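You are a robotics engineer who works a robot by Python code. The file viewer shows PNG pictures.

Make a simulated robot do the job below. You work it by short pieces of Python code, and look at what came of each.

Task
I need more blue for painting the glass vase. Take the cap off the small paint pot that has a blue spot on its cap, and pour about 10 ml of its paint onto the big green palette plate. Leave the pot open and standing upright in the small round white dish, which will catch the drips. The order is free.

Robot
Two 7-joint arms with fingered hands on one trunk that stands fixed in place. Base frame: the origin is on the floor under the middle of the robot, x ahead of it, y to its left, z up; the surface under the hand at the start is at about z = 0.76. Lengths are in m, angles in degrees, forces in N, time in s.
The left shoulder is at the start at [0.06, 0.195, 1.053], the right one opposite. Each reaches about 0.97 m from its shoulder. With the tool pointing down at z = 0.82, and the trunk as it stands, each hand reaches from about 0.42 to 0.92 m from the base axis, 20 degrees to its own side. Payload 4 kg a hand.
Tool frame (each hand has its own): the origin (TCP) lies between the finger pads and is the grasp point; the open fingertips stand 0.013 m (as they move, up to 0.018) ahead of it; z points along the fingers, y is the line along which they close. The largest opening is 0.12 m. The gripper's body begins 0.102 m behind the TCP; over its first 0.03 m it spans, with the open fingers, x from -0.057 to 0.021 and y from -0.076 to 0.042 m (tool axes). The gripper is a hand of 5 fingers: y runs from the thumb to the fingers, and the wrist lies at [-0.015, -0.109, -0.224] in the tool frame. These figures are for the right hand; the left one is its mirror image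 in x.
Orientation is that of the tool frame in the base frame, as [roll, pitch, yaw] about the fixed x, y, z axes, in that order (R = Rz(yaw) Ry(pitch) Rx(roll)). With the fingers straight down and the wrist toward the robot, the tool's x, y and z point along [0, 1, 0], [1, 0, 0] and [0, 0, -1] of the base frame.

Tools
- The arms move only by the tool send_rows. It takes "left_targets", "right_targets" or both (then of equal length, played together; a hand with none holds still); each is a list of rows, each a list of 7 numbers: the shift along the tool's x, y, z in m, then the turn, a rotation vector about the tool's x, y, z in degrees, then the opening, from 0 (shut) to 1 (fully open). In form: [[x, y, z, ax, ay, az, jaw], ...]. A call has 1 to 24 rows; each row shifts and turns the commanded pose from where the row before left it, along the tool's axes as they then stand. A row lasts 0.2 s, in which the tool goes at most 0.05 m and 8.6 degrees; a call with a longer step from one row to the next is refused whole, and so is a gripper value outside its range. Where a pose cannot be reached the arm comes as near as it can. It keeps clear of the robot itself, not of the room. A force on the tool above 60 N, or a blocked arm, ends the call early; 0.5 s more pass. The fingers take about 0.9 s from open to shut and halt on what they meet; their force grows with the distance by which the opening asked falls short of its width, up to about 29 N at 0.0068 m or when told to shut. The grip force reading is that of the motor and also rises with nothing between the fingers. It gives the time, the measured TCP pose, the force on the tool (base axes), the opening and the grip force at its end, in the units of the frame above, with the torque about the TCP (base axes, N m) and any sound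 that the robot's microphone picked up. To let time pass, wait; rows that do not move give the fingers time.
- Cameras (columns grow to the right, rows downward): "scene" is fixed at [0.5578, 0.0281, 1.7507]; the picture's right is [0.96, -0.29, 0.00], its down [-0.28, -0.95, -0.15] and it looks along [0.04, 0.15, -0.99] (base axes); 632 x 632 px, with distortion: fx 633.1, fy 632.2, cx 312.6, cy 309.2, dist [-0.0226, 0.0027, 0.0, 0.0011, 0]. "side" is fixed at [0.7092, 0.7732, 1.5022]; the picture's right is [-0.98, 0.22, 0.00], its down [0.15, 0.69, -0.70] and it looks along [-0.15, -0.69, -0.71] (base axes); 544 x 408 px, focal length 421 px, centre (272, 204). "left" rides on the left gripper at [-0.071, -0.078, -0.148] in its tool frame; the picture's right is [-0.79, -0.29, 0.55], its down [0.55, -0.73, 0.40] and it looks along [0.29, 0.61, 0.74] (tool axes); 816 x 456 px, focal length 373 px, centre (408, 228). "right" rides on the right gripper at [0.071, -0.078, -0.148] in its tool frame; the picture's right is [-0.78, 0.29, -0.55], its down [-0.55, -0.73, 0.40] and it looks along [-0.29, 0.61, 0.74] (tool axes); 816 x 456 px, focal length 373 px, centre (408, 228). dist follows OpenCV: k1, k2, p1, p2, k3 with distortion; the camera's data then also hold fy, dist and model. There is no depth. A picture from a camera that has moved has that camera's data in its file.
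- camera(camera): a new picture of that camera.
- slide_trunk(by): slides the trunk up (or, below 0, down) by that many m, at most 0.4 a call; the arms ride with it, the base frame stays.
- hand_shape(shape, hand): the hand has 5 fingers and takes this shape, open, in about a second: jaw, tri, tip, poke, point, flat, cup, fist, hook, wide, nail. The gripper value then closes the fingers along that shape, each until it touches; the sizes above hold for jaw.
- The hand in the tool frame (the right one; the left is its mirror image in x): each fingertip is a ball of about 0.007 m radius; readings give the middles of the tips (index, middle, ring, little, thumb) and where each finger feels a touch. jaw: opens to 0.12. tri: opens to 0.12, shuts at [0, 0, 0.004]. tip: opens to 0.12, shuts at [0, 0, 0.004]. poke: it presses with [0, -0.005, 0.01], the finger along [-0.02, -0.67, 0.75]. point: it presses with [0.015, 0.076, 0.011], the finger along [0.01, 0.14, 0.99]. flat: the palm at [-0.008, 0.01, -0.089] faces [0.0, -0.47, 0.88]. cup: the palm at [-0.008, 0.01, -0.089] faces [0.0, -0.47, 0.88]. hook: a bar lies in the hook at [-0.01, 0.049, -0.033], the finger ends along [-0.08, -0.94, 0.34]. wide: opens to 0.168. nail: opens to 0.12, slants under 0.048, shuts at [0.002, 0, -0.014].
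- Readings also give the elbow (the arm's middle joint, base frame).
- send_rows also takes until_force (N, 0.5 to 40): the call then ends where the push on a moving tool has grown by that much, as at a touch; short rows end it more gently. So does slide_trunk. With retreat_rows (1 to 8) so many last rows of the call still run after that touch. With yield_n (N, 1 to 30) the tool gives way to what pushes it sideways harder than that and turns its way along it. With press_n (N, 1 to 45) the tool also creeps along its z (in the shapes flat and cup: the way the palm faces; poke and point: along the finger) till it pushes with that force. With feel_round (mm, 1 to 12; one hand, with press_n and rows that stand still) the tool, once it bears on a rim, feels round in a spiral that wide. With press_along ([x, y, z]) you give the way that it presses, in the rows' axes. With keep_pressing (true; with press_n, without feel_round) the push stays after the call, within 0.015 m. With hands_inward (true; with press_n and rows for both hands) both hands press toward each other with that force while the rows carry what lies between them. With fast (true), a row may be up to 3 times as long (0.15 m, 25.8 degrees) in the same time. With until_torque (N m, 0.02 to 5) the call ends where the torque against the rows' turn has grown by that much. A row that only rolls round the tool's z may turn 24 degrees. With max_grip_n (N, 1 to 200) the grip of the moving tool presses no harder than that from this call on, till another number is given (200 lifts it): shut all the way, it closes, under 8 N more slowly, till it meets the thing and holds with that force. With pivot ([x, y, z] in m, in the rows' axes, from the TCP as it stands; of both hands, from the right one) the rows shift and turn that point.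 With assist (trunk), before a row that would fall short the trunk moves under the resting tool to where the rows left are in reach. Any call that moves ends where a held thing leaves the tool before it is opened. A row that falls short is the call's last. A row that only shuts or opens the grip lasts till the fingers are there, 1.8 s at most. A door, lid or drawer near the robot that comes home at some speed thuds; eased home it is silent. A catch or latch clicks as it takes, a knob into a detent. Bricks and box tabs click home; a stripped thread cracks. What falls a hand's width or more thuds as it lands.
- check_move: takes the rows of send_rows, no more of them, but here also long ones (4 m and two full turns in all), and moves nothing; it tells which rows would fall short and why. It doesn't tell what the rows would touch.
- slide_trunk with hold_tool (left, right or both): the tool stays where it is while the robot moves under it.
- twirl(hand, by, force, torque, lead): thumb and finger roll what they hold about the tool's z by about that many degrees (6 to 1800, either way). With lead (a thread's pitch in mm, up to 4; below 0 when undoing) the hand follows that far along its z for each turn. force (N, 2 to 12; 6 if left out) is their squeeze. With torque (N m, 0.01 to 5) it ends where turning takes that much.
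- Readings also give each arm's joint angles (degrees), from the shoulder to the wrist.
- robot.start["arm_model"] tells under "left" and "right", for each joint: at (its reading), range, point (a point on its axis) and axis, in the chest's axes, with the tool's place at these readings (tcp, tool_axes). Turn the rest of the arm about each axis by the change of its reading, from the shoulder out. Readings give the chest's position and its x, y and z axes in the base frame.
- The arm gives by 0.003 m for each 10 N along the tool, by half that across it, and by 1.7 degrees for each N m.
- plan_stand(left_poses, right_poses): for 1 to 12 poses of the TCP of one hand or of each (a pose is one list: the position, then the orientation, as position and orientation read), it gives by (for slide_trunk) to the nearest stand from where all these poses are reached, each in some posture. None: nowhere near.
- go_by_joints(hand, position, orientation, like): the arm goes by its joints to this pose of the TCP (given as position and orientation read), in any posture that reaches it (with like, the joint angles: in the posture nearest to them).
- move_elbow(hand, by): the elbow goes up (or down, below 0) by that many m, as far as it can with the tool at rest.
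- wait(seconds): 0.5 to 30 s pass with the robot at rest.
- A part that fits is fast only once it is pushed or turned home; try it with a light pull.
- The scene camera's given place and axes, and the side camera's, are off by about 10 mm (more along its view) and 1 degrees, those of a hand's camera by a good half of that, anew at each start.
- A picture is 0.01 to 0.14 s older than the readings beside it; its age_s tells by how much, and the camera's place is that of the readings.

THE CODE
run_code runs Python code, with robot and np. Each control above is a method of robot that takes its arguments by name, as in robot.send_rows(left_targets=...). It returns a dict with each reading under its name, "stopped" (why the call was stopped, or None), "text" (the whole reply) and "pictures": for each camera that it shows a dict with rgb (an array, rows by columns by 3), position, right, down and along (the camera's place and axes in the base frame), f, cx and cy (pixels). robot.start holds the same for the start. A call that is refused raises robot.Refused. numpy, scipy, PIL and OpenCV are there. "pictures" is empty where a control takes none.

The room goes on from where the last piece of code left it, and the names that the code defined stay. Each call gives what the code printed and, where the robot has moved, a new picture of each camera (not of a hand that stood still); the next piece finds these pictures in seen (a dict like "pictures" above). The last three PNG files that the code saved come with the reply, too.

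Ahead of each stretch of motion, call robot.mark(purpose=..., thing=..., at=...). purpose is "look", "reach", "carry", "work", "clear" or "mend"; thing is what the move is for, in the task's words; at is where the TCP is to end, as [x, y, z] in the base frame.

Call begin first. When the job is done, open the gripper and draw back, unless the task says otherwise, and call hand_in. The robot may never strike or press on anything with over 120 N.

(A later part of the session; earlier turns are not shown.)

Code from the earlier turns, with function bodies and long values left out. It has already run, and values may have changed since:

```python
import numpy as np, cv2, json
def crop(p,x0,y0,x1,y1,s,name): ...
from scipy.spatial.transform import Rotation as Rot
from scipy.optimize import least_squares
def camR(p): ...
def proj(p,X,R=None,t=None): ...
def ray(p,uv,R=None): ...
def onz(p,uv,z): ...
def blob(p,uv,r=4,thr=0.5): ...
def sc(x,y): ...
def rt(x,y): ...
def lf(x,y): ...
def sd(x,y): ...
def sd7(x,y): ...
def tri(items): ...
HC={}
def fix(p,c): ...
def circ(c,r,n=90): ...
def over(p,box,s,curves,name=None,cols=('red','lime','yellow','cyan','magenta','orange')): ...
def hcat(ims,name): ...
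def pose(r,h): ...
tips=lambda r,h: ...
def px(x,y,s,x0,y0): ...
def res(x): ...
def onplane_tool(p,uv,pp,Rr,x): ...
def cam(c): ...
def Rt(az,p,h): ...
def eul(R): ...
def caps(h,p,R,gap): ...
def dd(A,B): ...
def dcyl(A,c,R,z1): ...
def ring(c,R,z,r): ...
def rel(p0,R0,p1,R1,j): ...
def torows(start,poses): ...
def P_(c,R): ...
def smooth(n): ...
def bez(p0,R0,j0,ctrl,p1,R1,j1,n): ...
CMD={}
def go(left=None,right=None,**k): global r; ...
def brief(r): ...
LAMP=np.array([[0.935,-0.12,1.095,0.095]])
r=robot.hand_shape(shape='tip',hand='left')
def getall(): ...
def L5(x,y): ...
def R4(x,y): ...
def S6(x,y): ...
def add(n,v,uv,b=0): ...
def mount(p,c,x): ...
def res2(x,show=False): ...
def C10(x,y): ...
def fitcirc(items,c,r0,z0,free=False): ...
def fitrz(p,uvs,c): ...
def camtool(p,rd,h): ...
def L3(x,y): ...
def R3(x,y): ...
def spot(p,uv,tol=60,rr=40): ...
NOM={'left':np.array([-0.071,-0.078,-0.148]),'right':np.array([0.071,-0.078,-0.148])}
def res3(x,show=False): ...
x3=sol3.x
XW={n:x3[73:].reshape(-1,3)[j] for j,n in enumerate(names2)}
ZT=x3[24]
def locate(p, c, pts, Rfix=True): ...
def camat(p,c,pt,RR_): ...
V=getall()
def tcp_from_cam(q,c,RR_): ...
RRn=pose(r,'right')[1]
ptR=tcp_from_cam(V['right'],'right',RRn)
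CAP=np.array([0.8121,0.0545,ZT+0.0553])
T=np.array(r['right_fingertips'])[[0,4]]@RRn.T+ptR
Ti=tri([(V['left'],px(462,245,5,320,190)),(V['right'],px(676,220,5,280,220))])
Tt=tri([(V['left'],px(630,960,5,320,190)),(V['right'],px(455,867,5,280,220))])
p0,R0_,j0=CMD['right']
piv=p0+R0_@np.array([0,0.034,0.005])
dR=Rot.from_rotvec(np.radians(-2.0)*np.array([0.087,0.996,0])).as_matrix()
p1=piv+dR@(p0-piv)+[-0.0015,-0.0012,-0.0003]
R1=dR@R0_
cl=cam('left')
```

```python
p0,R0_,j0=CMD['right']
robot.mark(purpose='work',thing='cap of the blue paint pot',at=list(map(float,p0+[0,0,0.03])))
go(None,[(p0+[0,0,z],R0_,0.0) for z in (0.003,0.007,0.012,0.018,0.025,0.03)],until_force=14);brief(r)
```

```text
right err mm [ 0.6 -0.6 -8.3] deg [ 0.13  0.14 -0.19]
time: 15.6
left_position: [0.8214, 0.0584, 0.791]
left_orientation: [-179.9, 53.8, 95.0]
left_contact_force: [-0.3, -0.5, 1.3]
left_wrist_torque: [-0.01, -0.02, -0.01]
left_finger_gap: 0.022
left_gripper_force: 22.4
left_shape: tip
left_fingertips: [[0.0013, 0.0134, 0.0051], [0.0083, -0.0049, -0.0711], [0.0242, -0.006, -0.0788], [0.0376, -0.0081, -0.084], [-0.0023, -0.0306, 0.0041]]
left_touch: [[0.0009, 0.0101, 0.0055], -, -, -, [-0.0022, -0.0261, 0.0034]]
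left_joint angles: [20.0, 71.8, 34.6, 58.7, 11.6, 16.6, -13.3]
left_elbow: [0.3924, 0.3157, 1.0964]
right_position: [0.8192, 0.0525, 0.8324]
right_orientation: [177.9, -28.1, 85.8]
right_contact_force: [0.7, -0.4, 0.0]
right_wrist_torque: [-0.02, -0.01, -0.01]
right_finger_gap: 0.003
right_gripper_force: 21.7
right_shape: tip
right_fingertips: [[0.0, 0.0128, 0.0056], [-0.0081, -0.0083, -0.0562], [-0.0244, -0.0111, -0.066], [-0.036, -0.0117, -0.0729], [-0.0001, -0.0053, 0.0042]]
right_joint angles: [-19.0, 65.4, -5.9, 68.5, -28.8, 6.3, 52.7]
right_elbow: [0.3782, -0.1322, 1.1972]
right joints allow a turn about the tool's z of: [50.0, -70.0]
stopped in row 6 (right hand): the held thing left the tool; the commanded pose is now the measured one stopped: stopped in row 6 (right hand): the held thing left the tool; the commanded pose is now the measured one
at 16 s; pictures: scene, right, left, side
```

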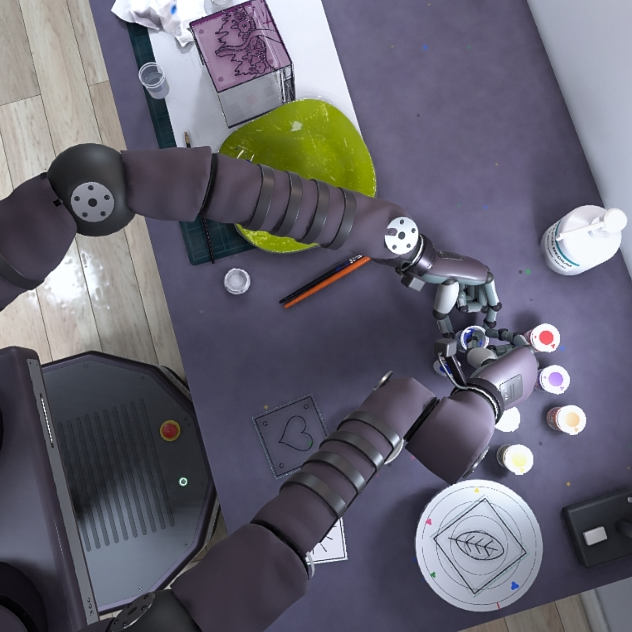

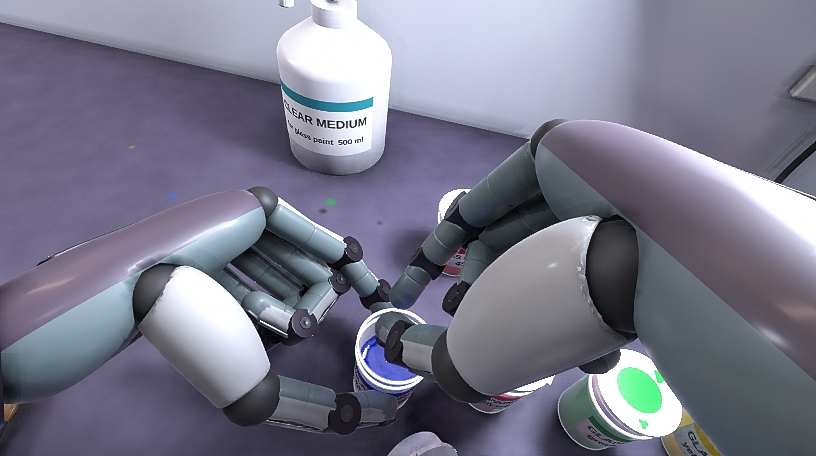

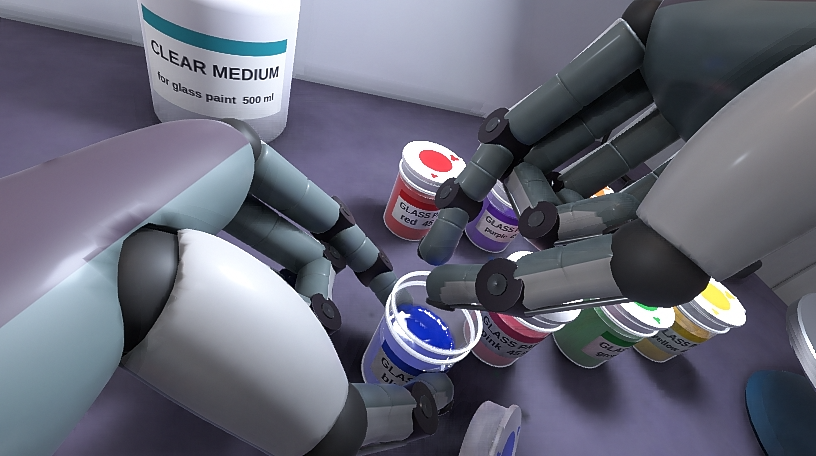

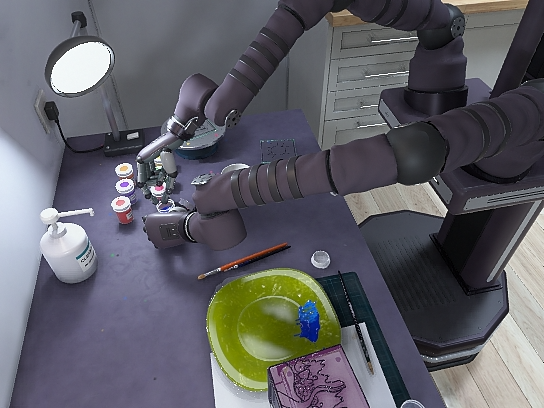

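```python
cl,cr,csn=cam('left'),cam('right'),cam('scene')
crop(cl,320,220,600,456,5,'a.png');crop(cr,280,260,560,456,5,'b.png');crop(csn,380,280,560,440,7,'c.png')
```

```text
at 16 s; pictures: a.png, b.png, c.png
```

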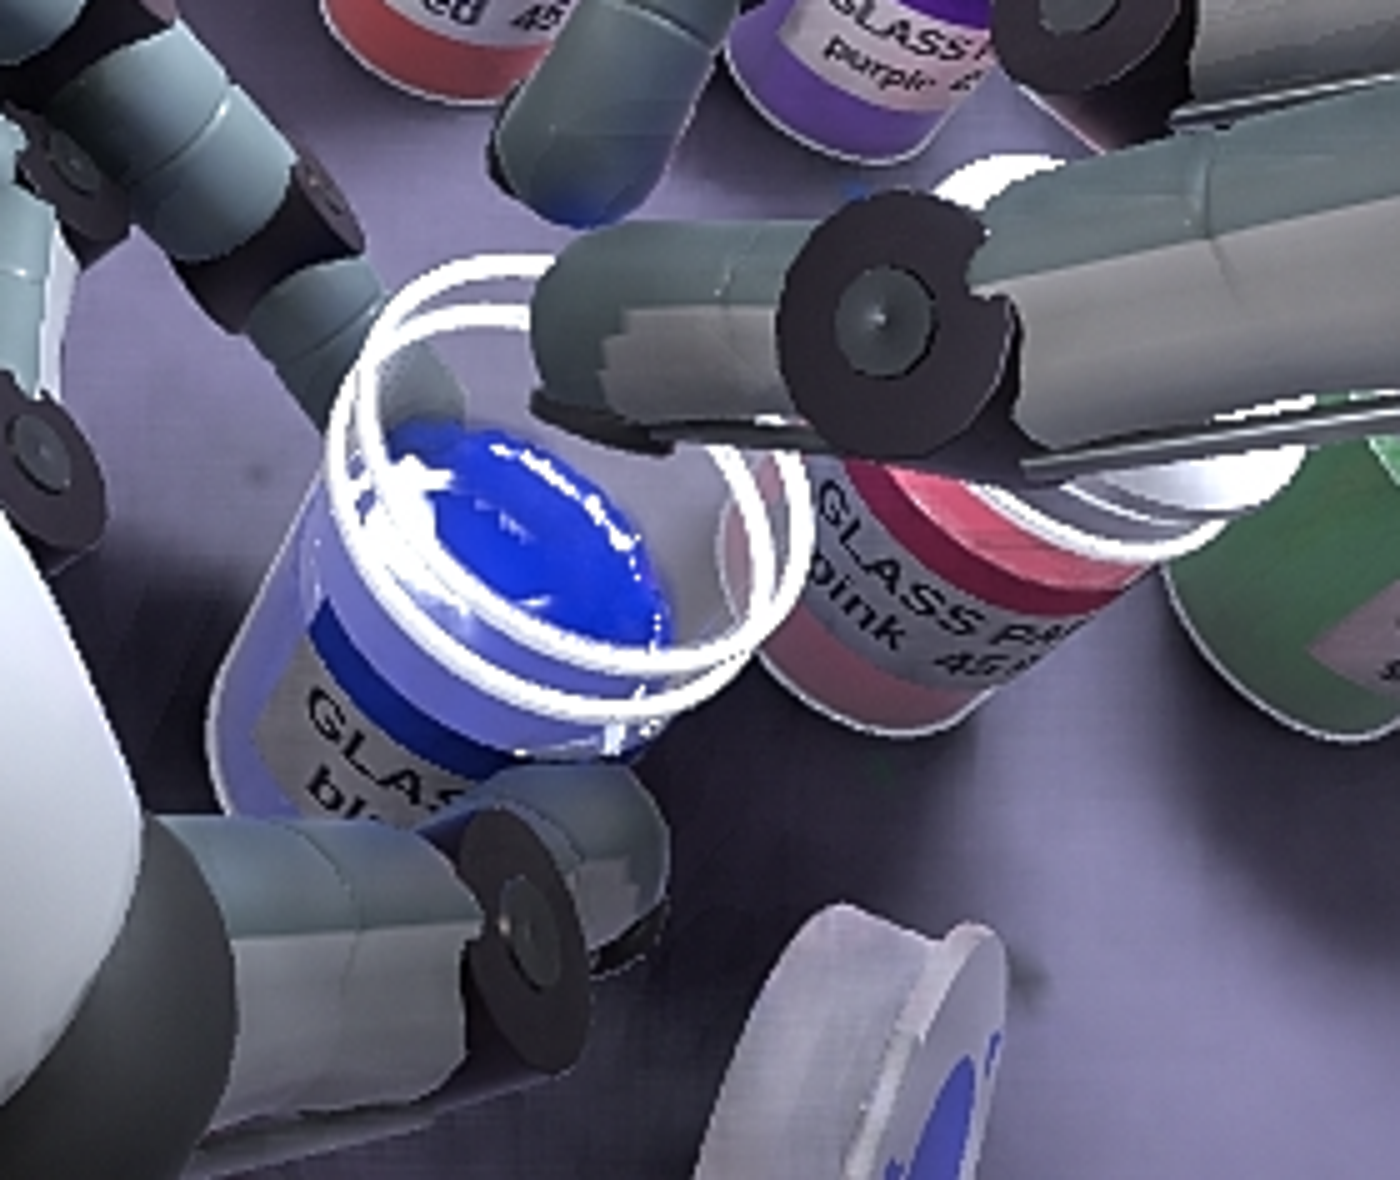

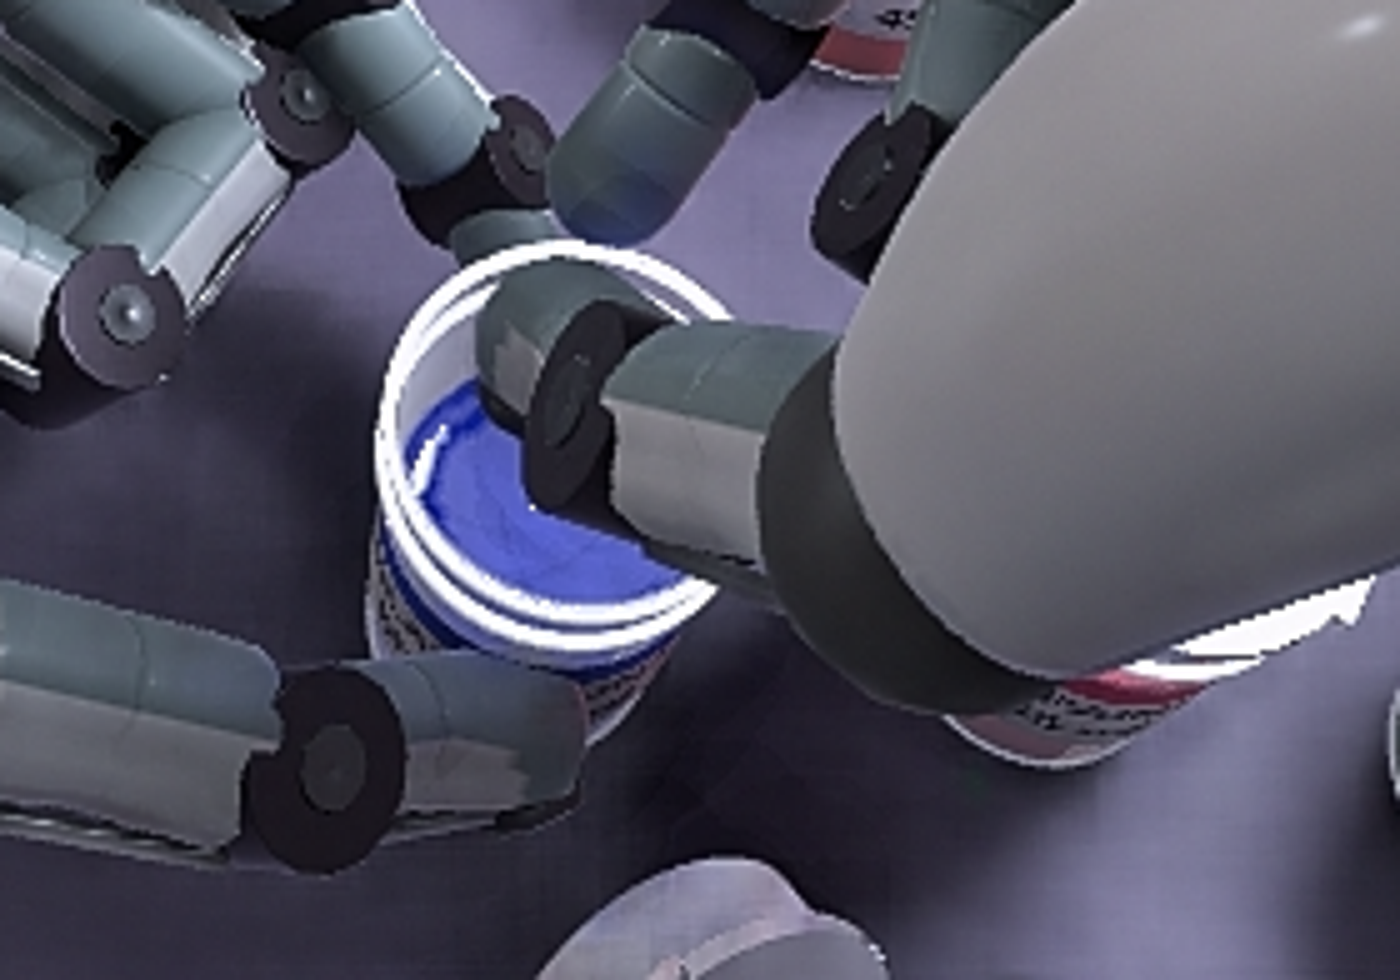

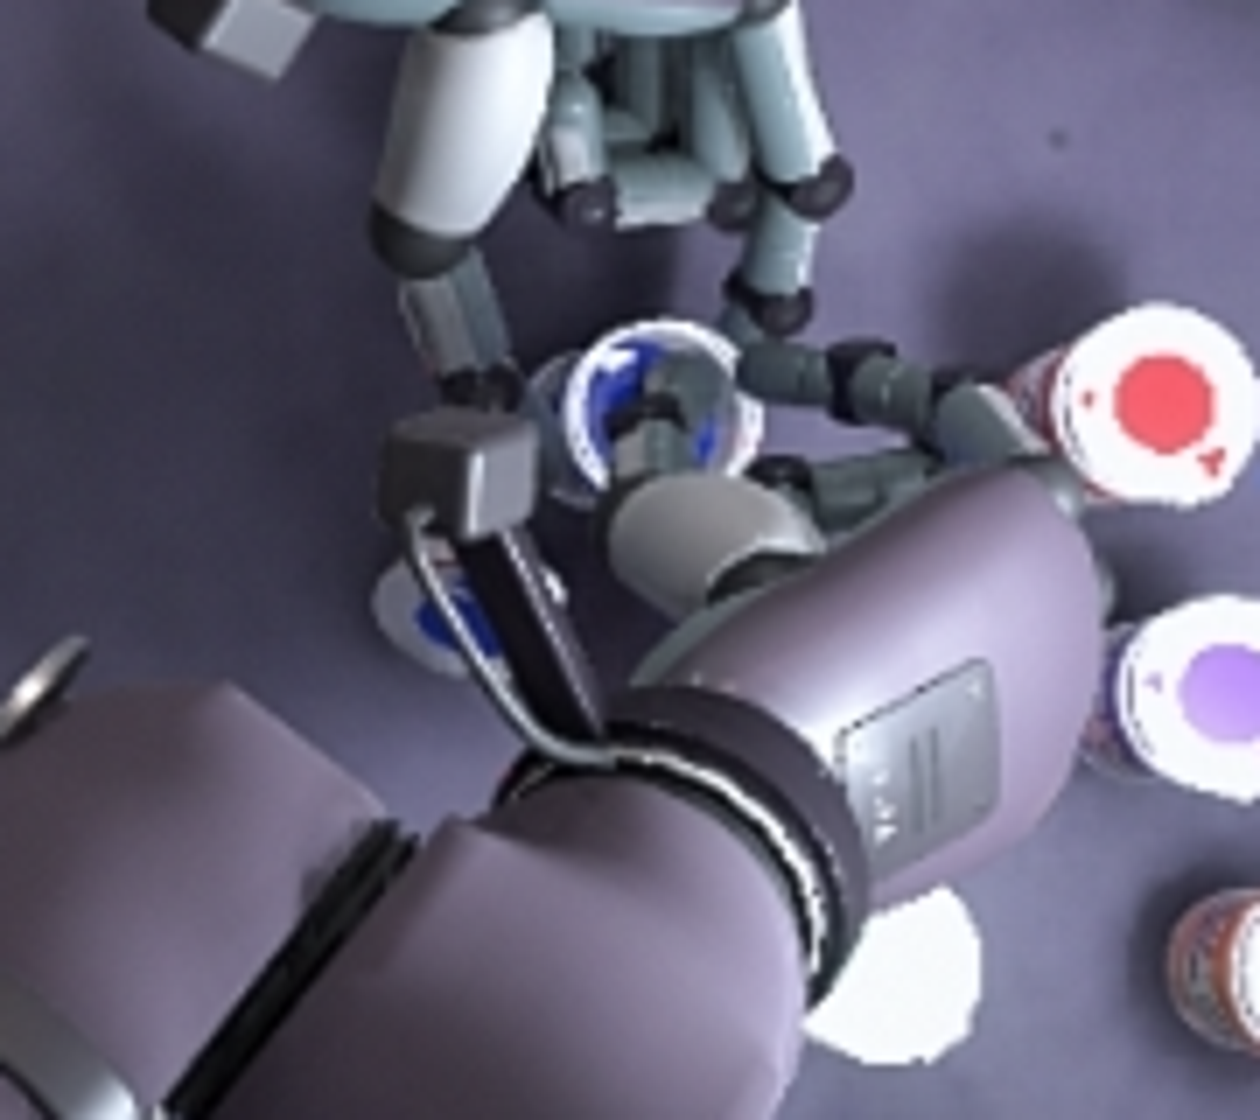

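```python
print(r['time'])
r=robot.wait(seconds=1.5);brief(r)
cl,cr,csn=cam('left'),cam('right'),cam('scene')
crop(cl,320,220,700,456,4,'a.png');crop(csn,340,260,560,460,6,'c.png')
```

```text
15.6
time: 17.1
left_position: [0.8213, 0.0584, 0.791]
left_orientation: [-179.9, 53.8, 95.0]
left_contact_force: [0.5, -0.6, 0.9]
left_mean force: [0.02, 0.21, 1.24]
left_wrist_torque: [-0.02, -0.02, 0.03]
left_finger_gap: 0.022
left_gripper_force: 22.1
left_shape: tip
left_fingertips: [[0.0013, 0.0134, 0.0051], [0.0083, -0.0049, -0.0711], [0.0242, -0.006, -0.0788], [0.0376, -0.0081, -0.084], [-0.0023, -0.0306, 0.0041]]
left_touch: [[0.0013, 0.0099, 0.0058], -, -, -, [-0.0013, -0.0262, 0.0029]]
left_joint angles: [20.0, 71.8, 34.6, 58.7, 11.6, 16.6, -13.3]
left_elbow: [0.3924, 0.3157, 1.0964]
right_position: [0.8199, 0.0537, 0.8333]
right_orientation: [177.9, -28.1, 85.8]
right_contact_force: [0.3, 0.9, 0.3]
right_mean force: [-0.08, 0.27, 0.26]
right_wrist_torque: [-0.01, 0.02, 0.0]
right_finger_gap: 0.0
right_gripper_force: 27.9
right_shape: tip
right_fingertips: [[0.0014, 0.0057, 0.0055], [-0.0081, -0.0077, -0.0673], [-0.0244, -0.0085, -0.0749], [-0.0382, -0.008, -0.081], [-0.001, -0.0026, 0.0027]]
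right_joint angles: [-19.0, 65.5, -6.0, 68.6, -28.8, 6.2, 52.8]
right_elbow: [0.3782, -0.1322, 1.1972] stopped: None
at 17 s; pictures: scene, right, side, a.png, c.png
```

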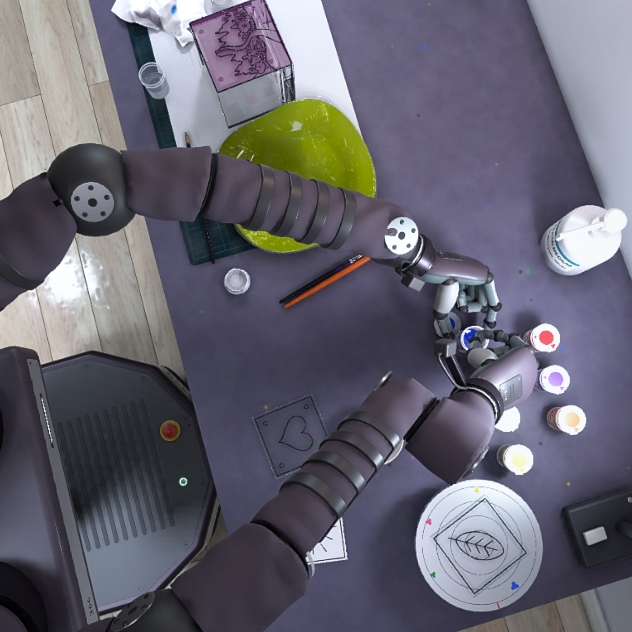

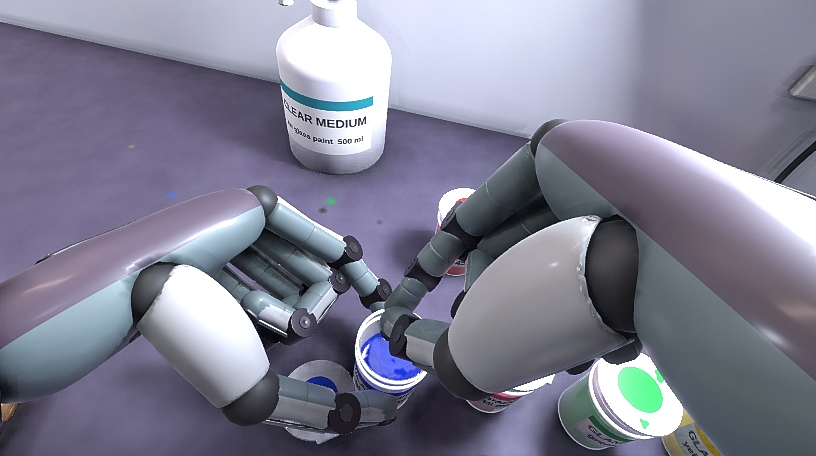

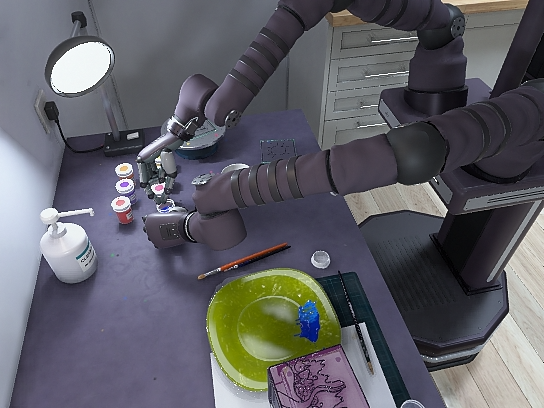

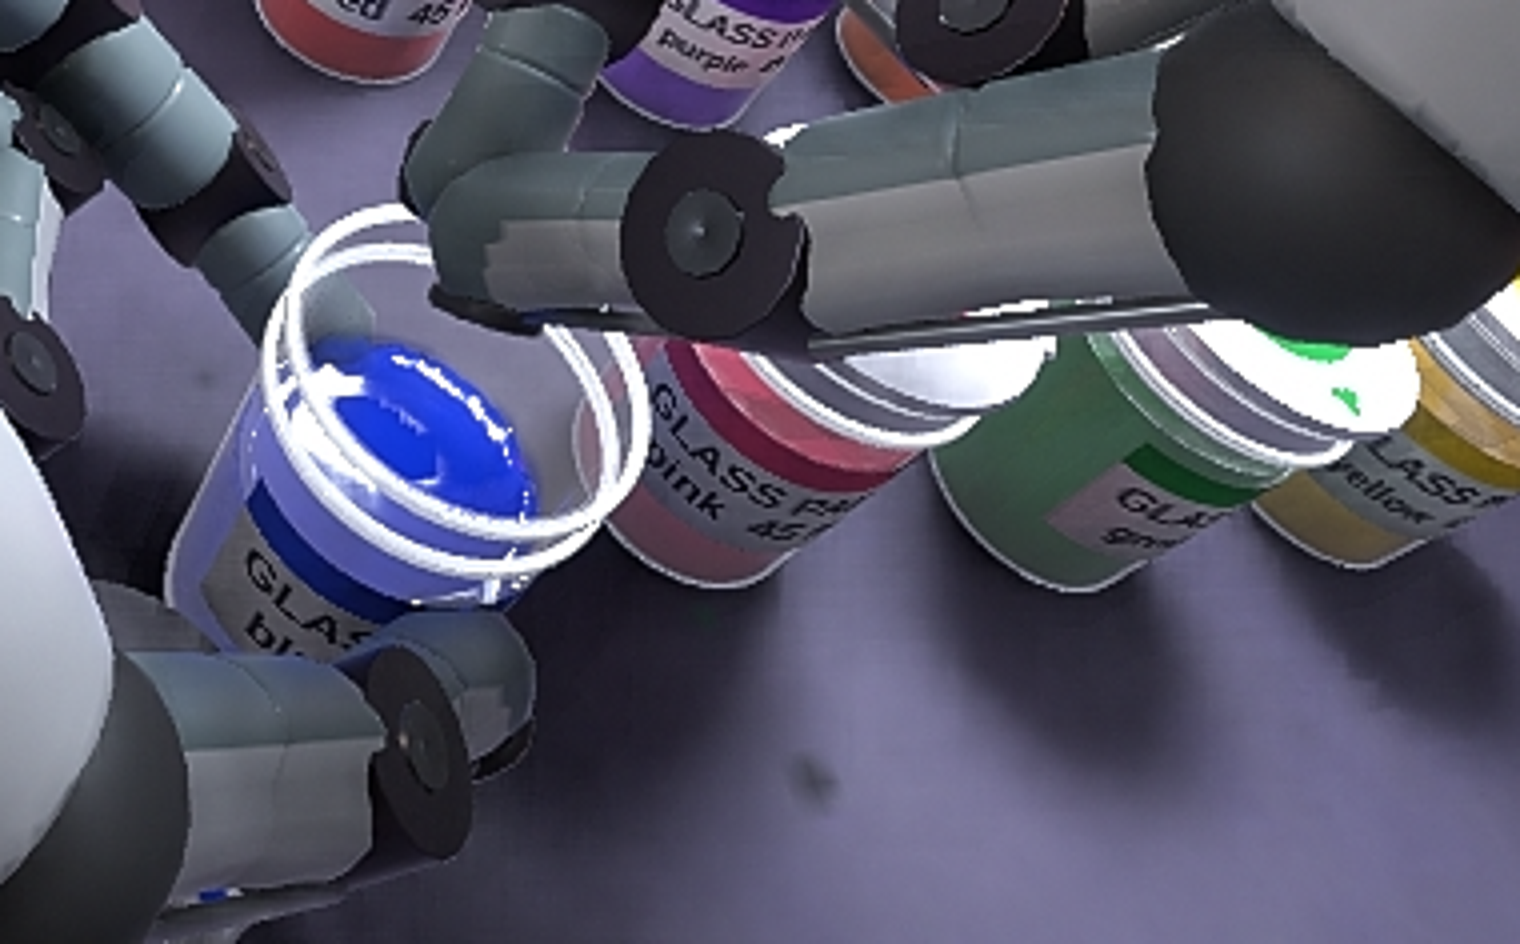

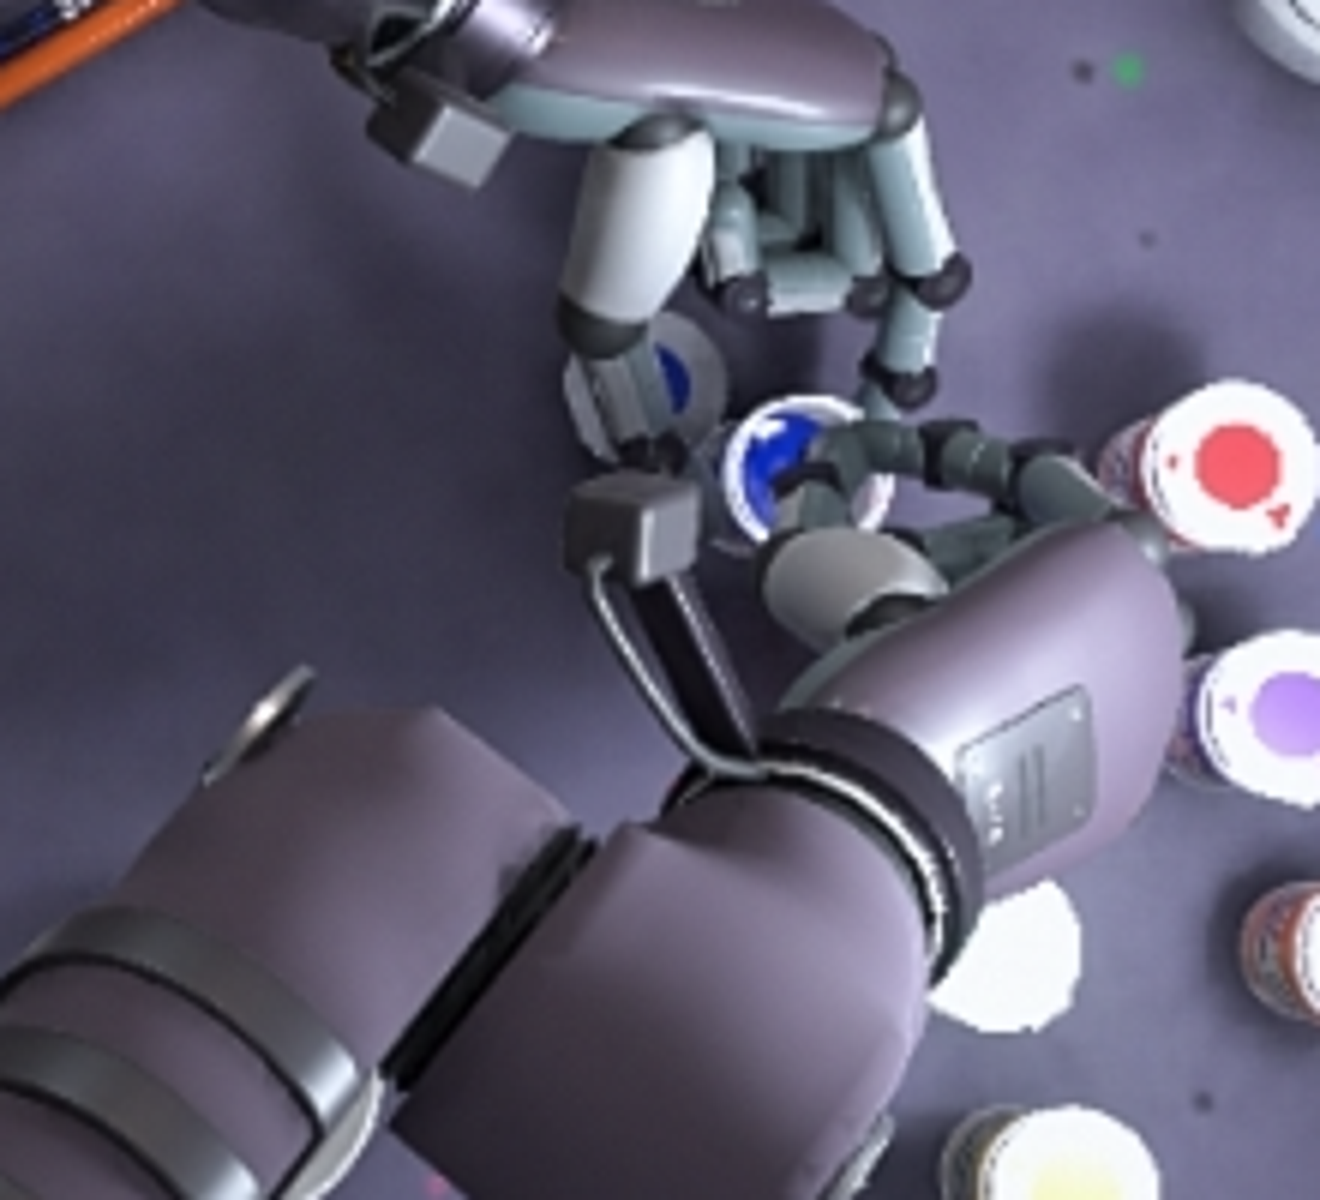

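```python
CMD['right']=(np.array([0.8196,0.0530,0.8329]),pose(r,'right')[1],0.0)
park=np.array([0.64,-0.17,1.03]);Rpark=Rt(88,80,'right')
robot.mark(purpose='clear',thing='cap of the blue paint pot',at=list(map(float,park)))
p0,R0_,_=CMD['right']
pathR=bez(p0,R0_,0.0,[p0+[-0.02,-0.03,0.12]],park,Rpark,0.7,10)
A=caps('left',*pose(r,'left'),0.036)
print([(dd(caps('right',b[0],b[1],b[2]*.12),LAMP)[0],dd(caps('right',b[0],b[1],b[2]*.12),A)[0]) for b in pathR])
go(None,pathR);brief(r)
cl=cam('left');crop(cl,345,255,505,425,8,'a.png')
```

```text
[(np.float64(98.2), np.float64(34.8)), (np.float64(81.2), np.float64(63.7)), (np.float64(62.8), np.float64(97.2)), (np.float64(55.9), np.float64(113.2)), (np.float64(58.8), np.float64(140.6)), (np.float64(72.6), np.float64(175.0)), (np.float64(90.3), np.float64(206.0)), (np.float64(108.7), np.float64(239.3)), (np.float64(129.0), np.float64(268.6)), (np.float64(141.1), np.float64(284.5))]
right err mm [-1.4  1.6 -2.2] deg [ 0.3  -0.01  0.1 ]
time: 19.8
left_position: [0.8212, 0.058, 0.7911]
left_orientation: [-179.9, 53.9, 95.0]
left_contact_force: [-0.8, 1.1, 0.1]
left_wrist_torque: [0.01, -0.02, 0.04]
left_finger_gap: 0.022
left_gripper_force: 21.9
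left_shape: tip
left_fingertips: [[0.0013, 0.0134, 0.0051], [0.0083, -0.0049, -0.0711], [0.0242, -0.006, -0.0788], [0.0376, -0.0081, -0.084], [-0.0023, -0.0306, 0.0041]]
left_touch: [[0.0006, 0.0096, 0.0046], -, -, -, [-0.0024, -0.027, 0.0026]]
left_joint angles: [19.9, 71.9, 34.5, 58.4, 11.5, 16.8, -13.2]
left_elbow: [0.3921, 0.3146, 1.0939]
right_position: [0.6386, -0.1684, 1.0278]
right_orientation: [-180.0, -10.3, 88.1]
right_contact_force: [0.0, -0.3, -0.6]
right_wrist_torque: [0.01, 0.0, -0.01]
right_finger_gap: 0.0851
right_gripper_force: 0.0
right_shape: tip
right_fingertips: [[-0.0002, 0.0486, 0.0049], [-0.0085, -0.0071, -0.0557], [-0.0241, -0.01, -0.0658], [-0.0371, -0.011, -0.073], [-0.0003, -0.0501, 0.0038]]
right_joint angles: [-24.3, 16.4, -14.3, 108.7, -32.2, 22.9, 36.6]
right_elbow: [0.1866, -0.2647, 1.3756]
right joints allow a turn about the tool's z of: [140.0, -140.0] stopped: None
at 20 s; pictures: scene, right, side, a.png
```

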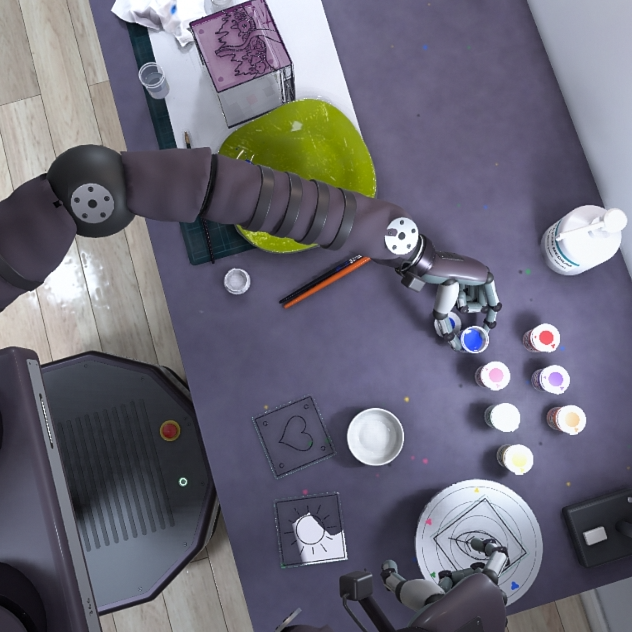

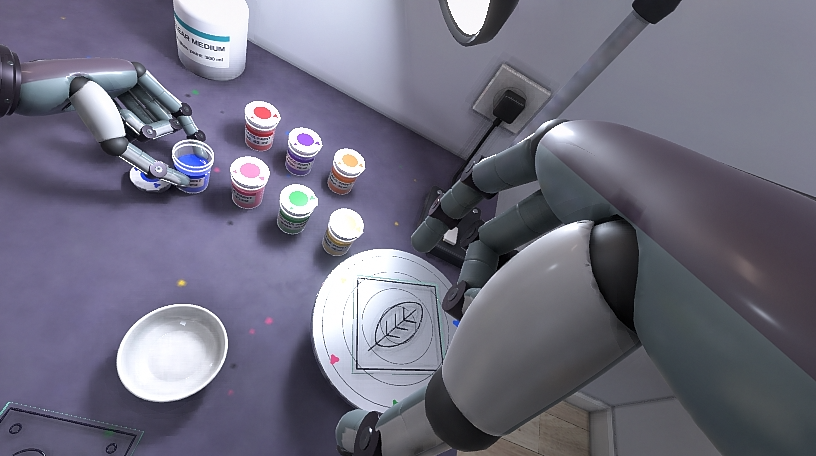

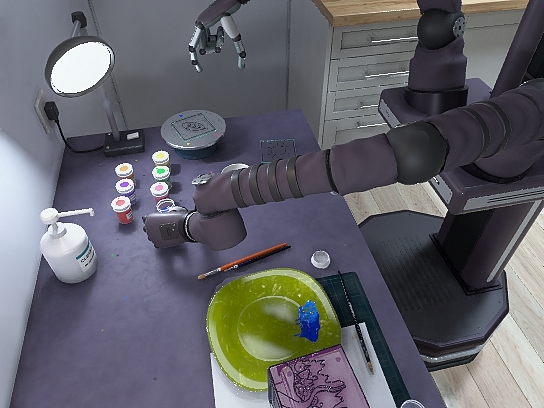

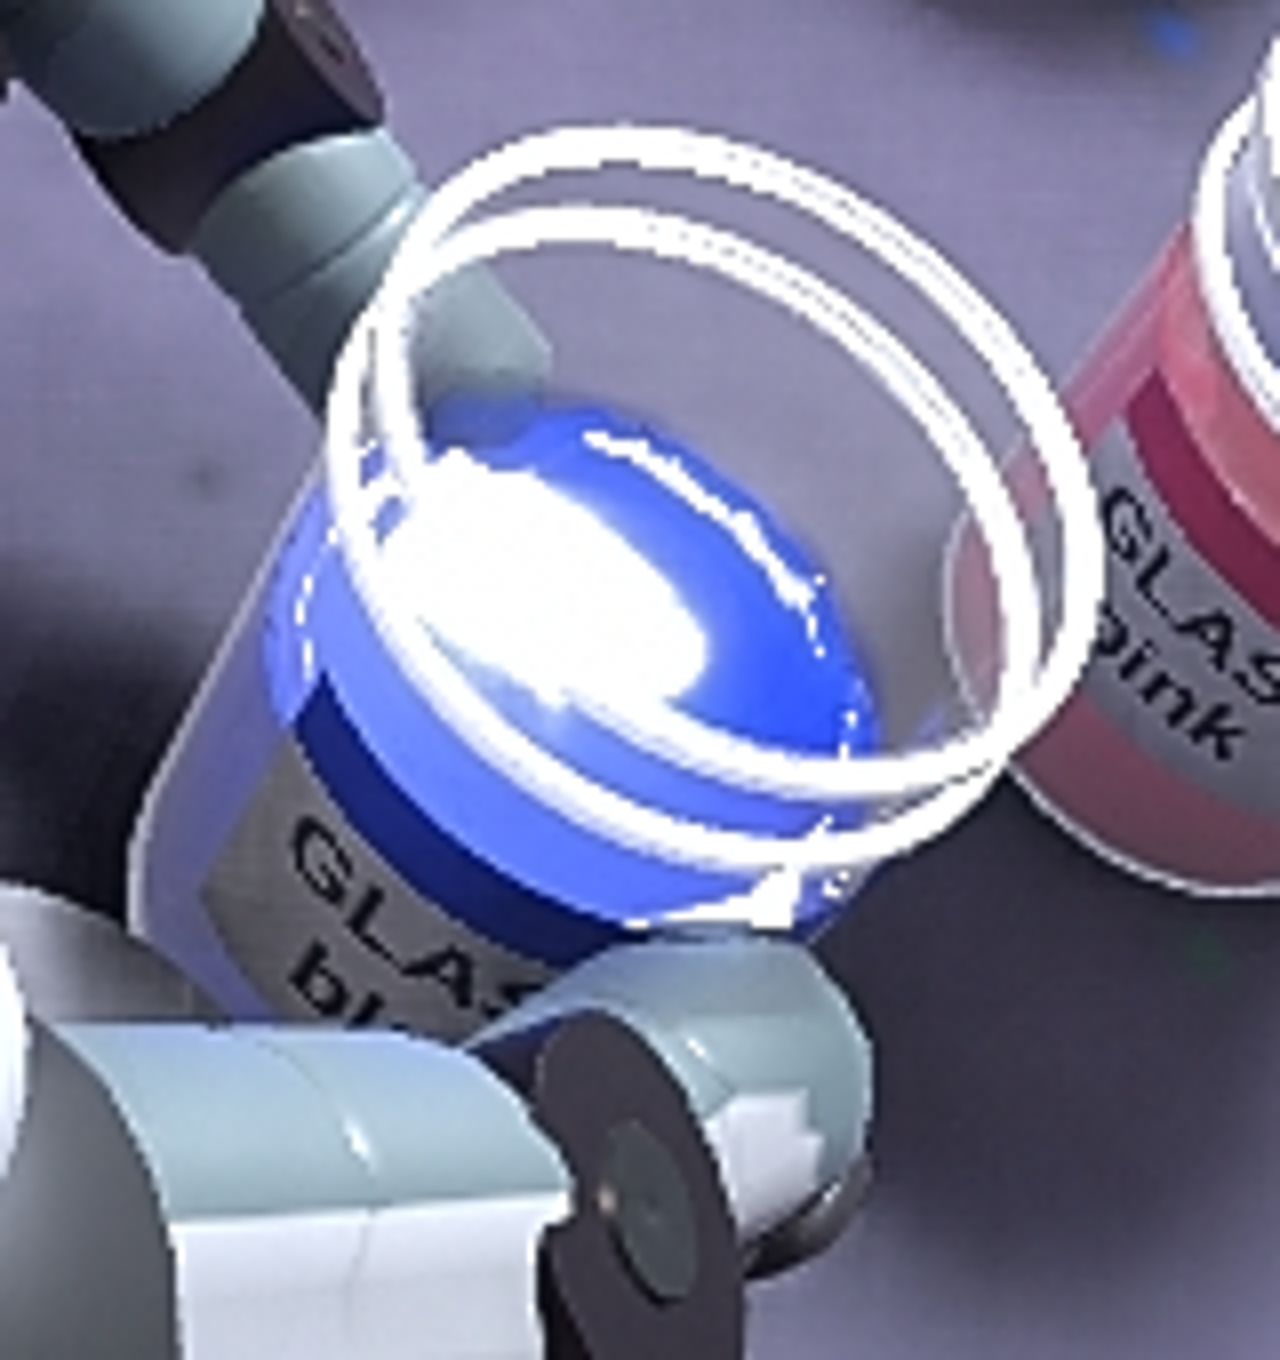

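```python
RL4=Rot.from_euler('xyz',[-179.9,53.85,95.0],degrees=True).as_matrix()
pL4=np.array([0.8203,0.0580,0.7912])
raw4=robot.camera(camera='left')['pictures']['left']
c4=camat(raw4,'left',pL4,RL4)
c4=locate({**raw4,'position':pL4+RL4@NOM['left']},'left',[(XW[n],spot(raw4,uv)) for n,uv in dict(red=(435,161),purp=(522,180),pink=(541,284)).items()]+[(XW['T_dk'],blob(raw4,(524,415),10))])
def A8(x,y): return px(x,y,8,345,255)
up=[A8(*u) for u in [(620,143),(500,165),(425,235),(393,330),(403,440),(650,735),(760,773),(880,778),(980,752),(1060,680),(1087,570),(1050,440),(950,300),(850,218),(740,165)]]
lo=[A8(*u) for u in [(580,222),(480,238),(350,380),(345,470),(385,600),(480,715),(600,805),(720,848),(850,848),(940,810),(1022,680),(1005,560),(930,425),(830,320),(700,245)]]
def fit_ring_free(p,uvs,z):
    X=np.array([onz(p,uv,z) for uv in uvs])[:,:2]
    s=least_squares(lambda q:np.linalg.norm(X-q[:2],axis=1)-q[2],[*X.mean(0),0.02]);return np.round(s.x*1000,2),round(np.std(s.fun)*1000,2)
for z in (0.051,0.052,0.053,0.054): print('up',z,fit_ring_free(c4,up,ZT+z))
for z in (0.045,0.046,0.047,0.048): print('lo',z,fit_ring_free(c4,lo,ZT+z))
lev=[A8(*u) for u in [(520,398),(600,405),(700,450),(800,550),(870,680),(882,750),(263,630),(275,560),(290,710),(380,770),(500,868),(600,912)]]
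for z in (0.028,0.029,0.030,0.031,0.032): print('lev',z,fit_ring_free(c4,lev[:9],ZT+z))
cr=fix(seen['right'],'right');cs=fix(seen['scene'],'scene')
hcat([over(cr,(165,130,225,200),12,[circ([0.8125,0.0535,ZT+0.0525],0.0195),circ([0.8125,0.0535,ZT],0.017)]),over(cs,(450,315,500,365),16,[circ([0.8125,0.0535,ZT+0.0525],0.0195),circ([0.8125,0.0535,ZT],0.017)])],'b.png')
```

```text
left shift [-0.7  0.8  0.1 -0.1  0.5  0.2] 0.6
up 0.051 (array([815.02,  50.77,  18.84]), np.float64(0.63))
up 0.052 (array([814.42,  51.36,  18.68]), np.float64(0.63))
up 0.053 (array([813.83,  51.94,  18.53]), np.float64(0.62))
up 0.054 (array([813.24,  52.53,  18.37]), np.float64(0.62))
lo 0.045 (array([814.17,  51.63,  18.46]), np.float64(0.71))
lo 0.046 (array([813.61,  52.18,  18.32]), np.float64(0.71))
lo 0.047 (array([813.06,  52.73,  18.17]), np.float64(0.7))
lo 0.048 (array([812.5 ,  53.28,  18.03]), np.float64(0.7))
lev 0.028 (array([814.05,  51.59,  18.15]), np.float64(0.33))
lev 0.029 (array([813.56,  52.08,  18.03]), np.float64(0.33))
lev 0.03 (array([813.07,  52.57,  17.9 ]), np.float64(0.33))
lev 0.031 (array([812.57,  53.05,  17.78]), np.float64(0.33))
lev 0.032 (array([812.08,  53.54,  17.65]), np.float64(0.32))
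at 20 s; pictures: b.png
```

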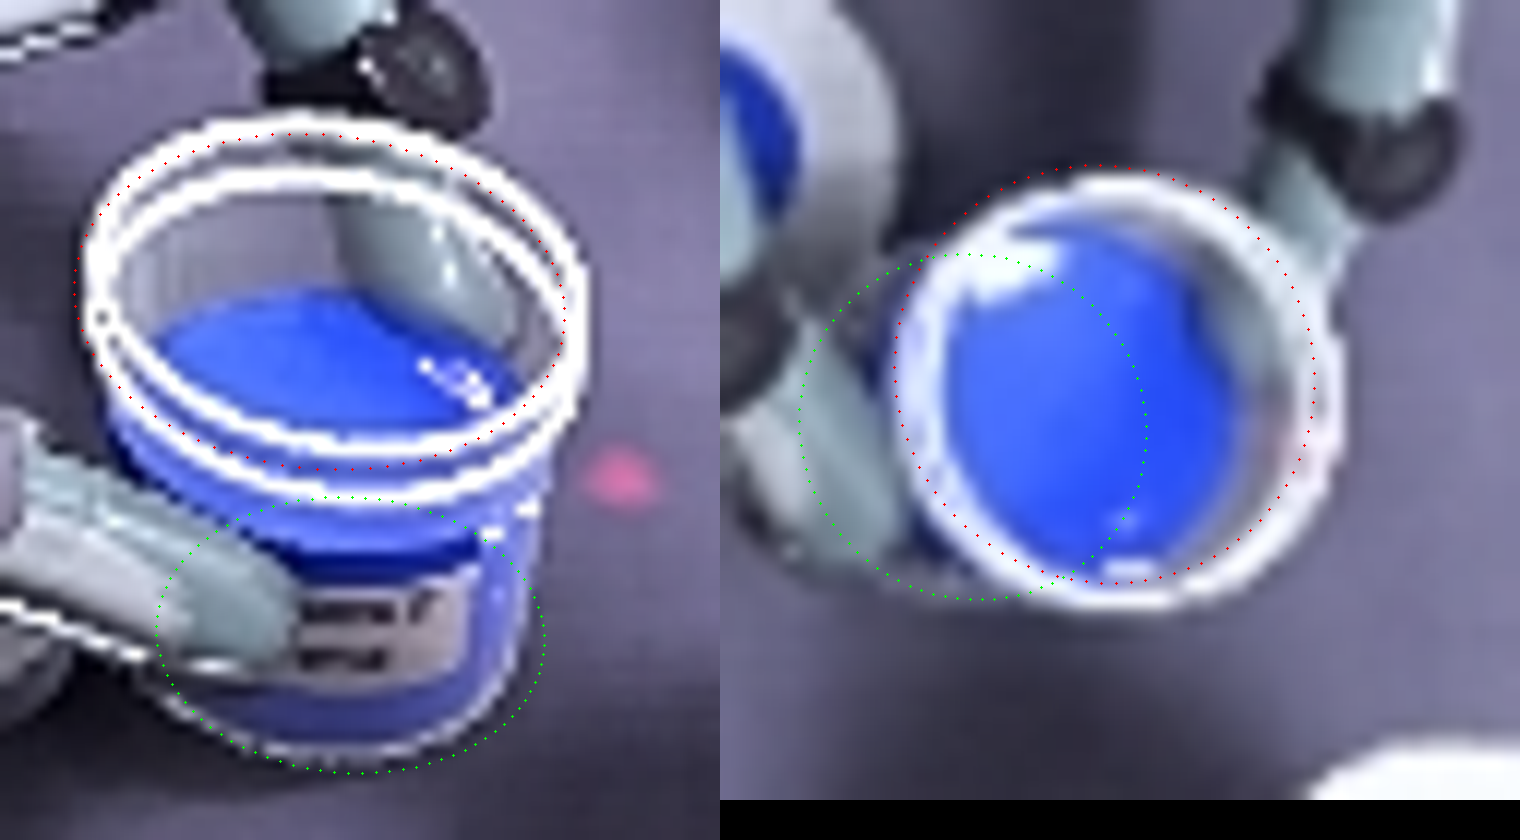

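```python
cr=locate(seen['right'],'right',[(XW[n],spot(seen['right'],uv)) for n,uv in dict(red=(263,112),purp=(305,137),pink=(251,171),oran=(350,160)).items()]+[(XW[n],blob(seen['right'],uv,6)) for n,uv in dict(T_yel=(181,283),T_pk=(269,321),T_grn=(194,92)).items()])
def B12(x,y): return px(x,y,12,165,130)
def B16(x,y): return px(x-720,y,16,450,315)
upR=[B12(*u) for u in [(300,122),(200,142),(120,200),(95,270),(140,350),(240,415),(380,447),(500,425),(570,360),(572,270),(500,185),(400,135)]]
loR=[B12(*u) for u in [(300,178),(200,192),(125,250),(130,400),(230,468),(360,500),(480,478),(540,280),(430,205)]]
boR=[B12(*u) for u in [(190,715),(260,745),(350,757),(440,738),(500,690)]]
upS=[B16(*u) for u in [(1120,183),(1230,215),(1320,330),(1328,430),(1270,545),(1130,600),(1000,545),(930,430),(935,330),(1010,220)]]
boL=[A8(*u) for u in [(133,930),(132,870),(145,820)]]
def potR(t): return Rot.from_rotvec([t[0],t[1],0]).as_matrix()
def ring3(b,Rp,h,R,n=720): return circ([0,0,h],R,n)@Rp.T+b
def dist2(p,cv,uvs):
    q=proj(p,cv);out=[]
    for uv in uvs:
        i=np.linalg.norm(q-uv,axis=1).argmin();t=q[(i+1)%(len(q)-1)]-q[(i-1)%(len(q)-1)];t/=np.linalg.norm(t);d=uv-q[i];out.append(d[0]*t[1]-d[1]*t[0])
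    return out
def f(q):
    b=q[:3];Rp=potR(q[3:5]);hu,hl,Ru,Rl=q[5:9]
    o=dist2(c4,ring3(b,Rp,hu,Ru),up)+dist2(c4,ring3(b,Rp,hl,Rl),lo)+dist2(cr,ring3(b,Rp,hu,Ru),upR)+dist2(cr,ring3(b,Rp,hl,Rl),loR)+dist2(cr,ring3(b,Rp,0,0.0170),boR)+dist2(c4,ring3(b,Rp,0,0.0170),boL)+dist2(cs,ring3(b,Rp,hu,Ru),upS)
    o+=[(b[2]-0.017*np.linalg.norm(q[3:5])-ZT)/0.001]
    return np.array(o)
s=least_squares(f,[0.8125,0.0535,ZT,0,0,0.0525,0.0465,0.019,0.019],x_scale=[.001]*3+[.02]*2+[.001]*4);q=s.x
print(np.round(q[:3],4),np.round(np.degrees(q[3:5]),2),np.round(q[5:]*1000,2),np.round(np.std(s.fun),2))
print(np.round(s.fun,1))
cv=[ring3(q[:3],potR(q[3:5]),q[5],q[7],120),ring3(q[:3],potR(q[3:5]),q[6],q[8],120),ring3(q[:3],potR(q[3:5]),0,0.017,120)]
over(c4,(345,255,505,425),8,cv,'a.png')
```

```text
right shift [-0.2 -0.8 -0.2 -0.4 -0.1 -0.2] 0.7
[0.8107 0.0552 0.761 ] [4.13 3.92] [51.21 44.3  19.29 19.15] 0.35
[-0.2 -0.6  0.2  0.4  0.2 -0.8 -0.3  0.4  0.1 -0.4 -0.5  0.4  0.5  0.2
 -0.  -0.5 -0.5 -0.3 -0.1 -0.2  0.6  0.2  0.1  0.1 -0.2 -0.8  0.3  1.1
  0.5 -0.3 -0.2  0.1  0.1 -0.4  0.3  0.7  0.6  0.4  0.3  0.1 -0.  -0.3
  0.2  0.   0.4 -0.4  0.  -0.1  0.2  0.1  0.4  0.2  0.3  0.1 -0.2 -0.6
  0.2  0.   0.1  0.1  0.2  0.1  0.1 -0.1 -0.2  0.  -0.1  0.1  0.1  0.3]
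at 20 s; pictures: a.png
```

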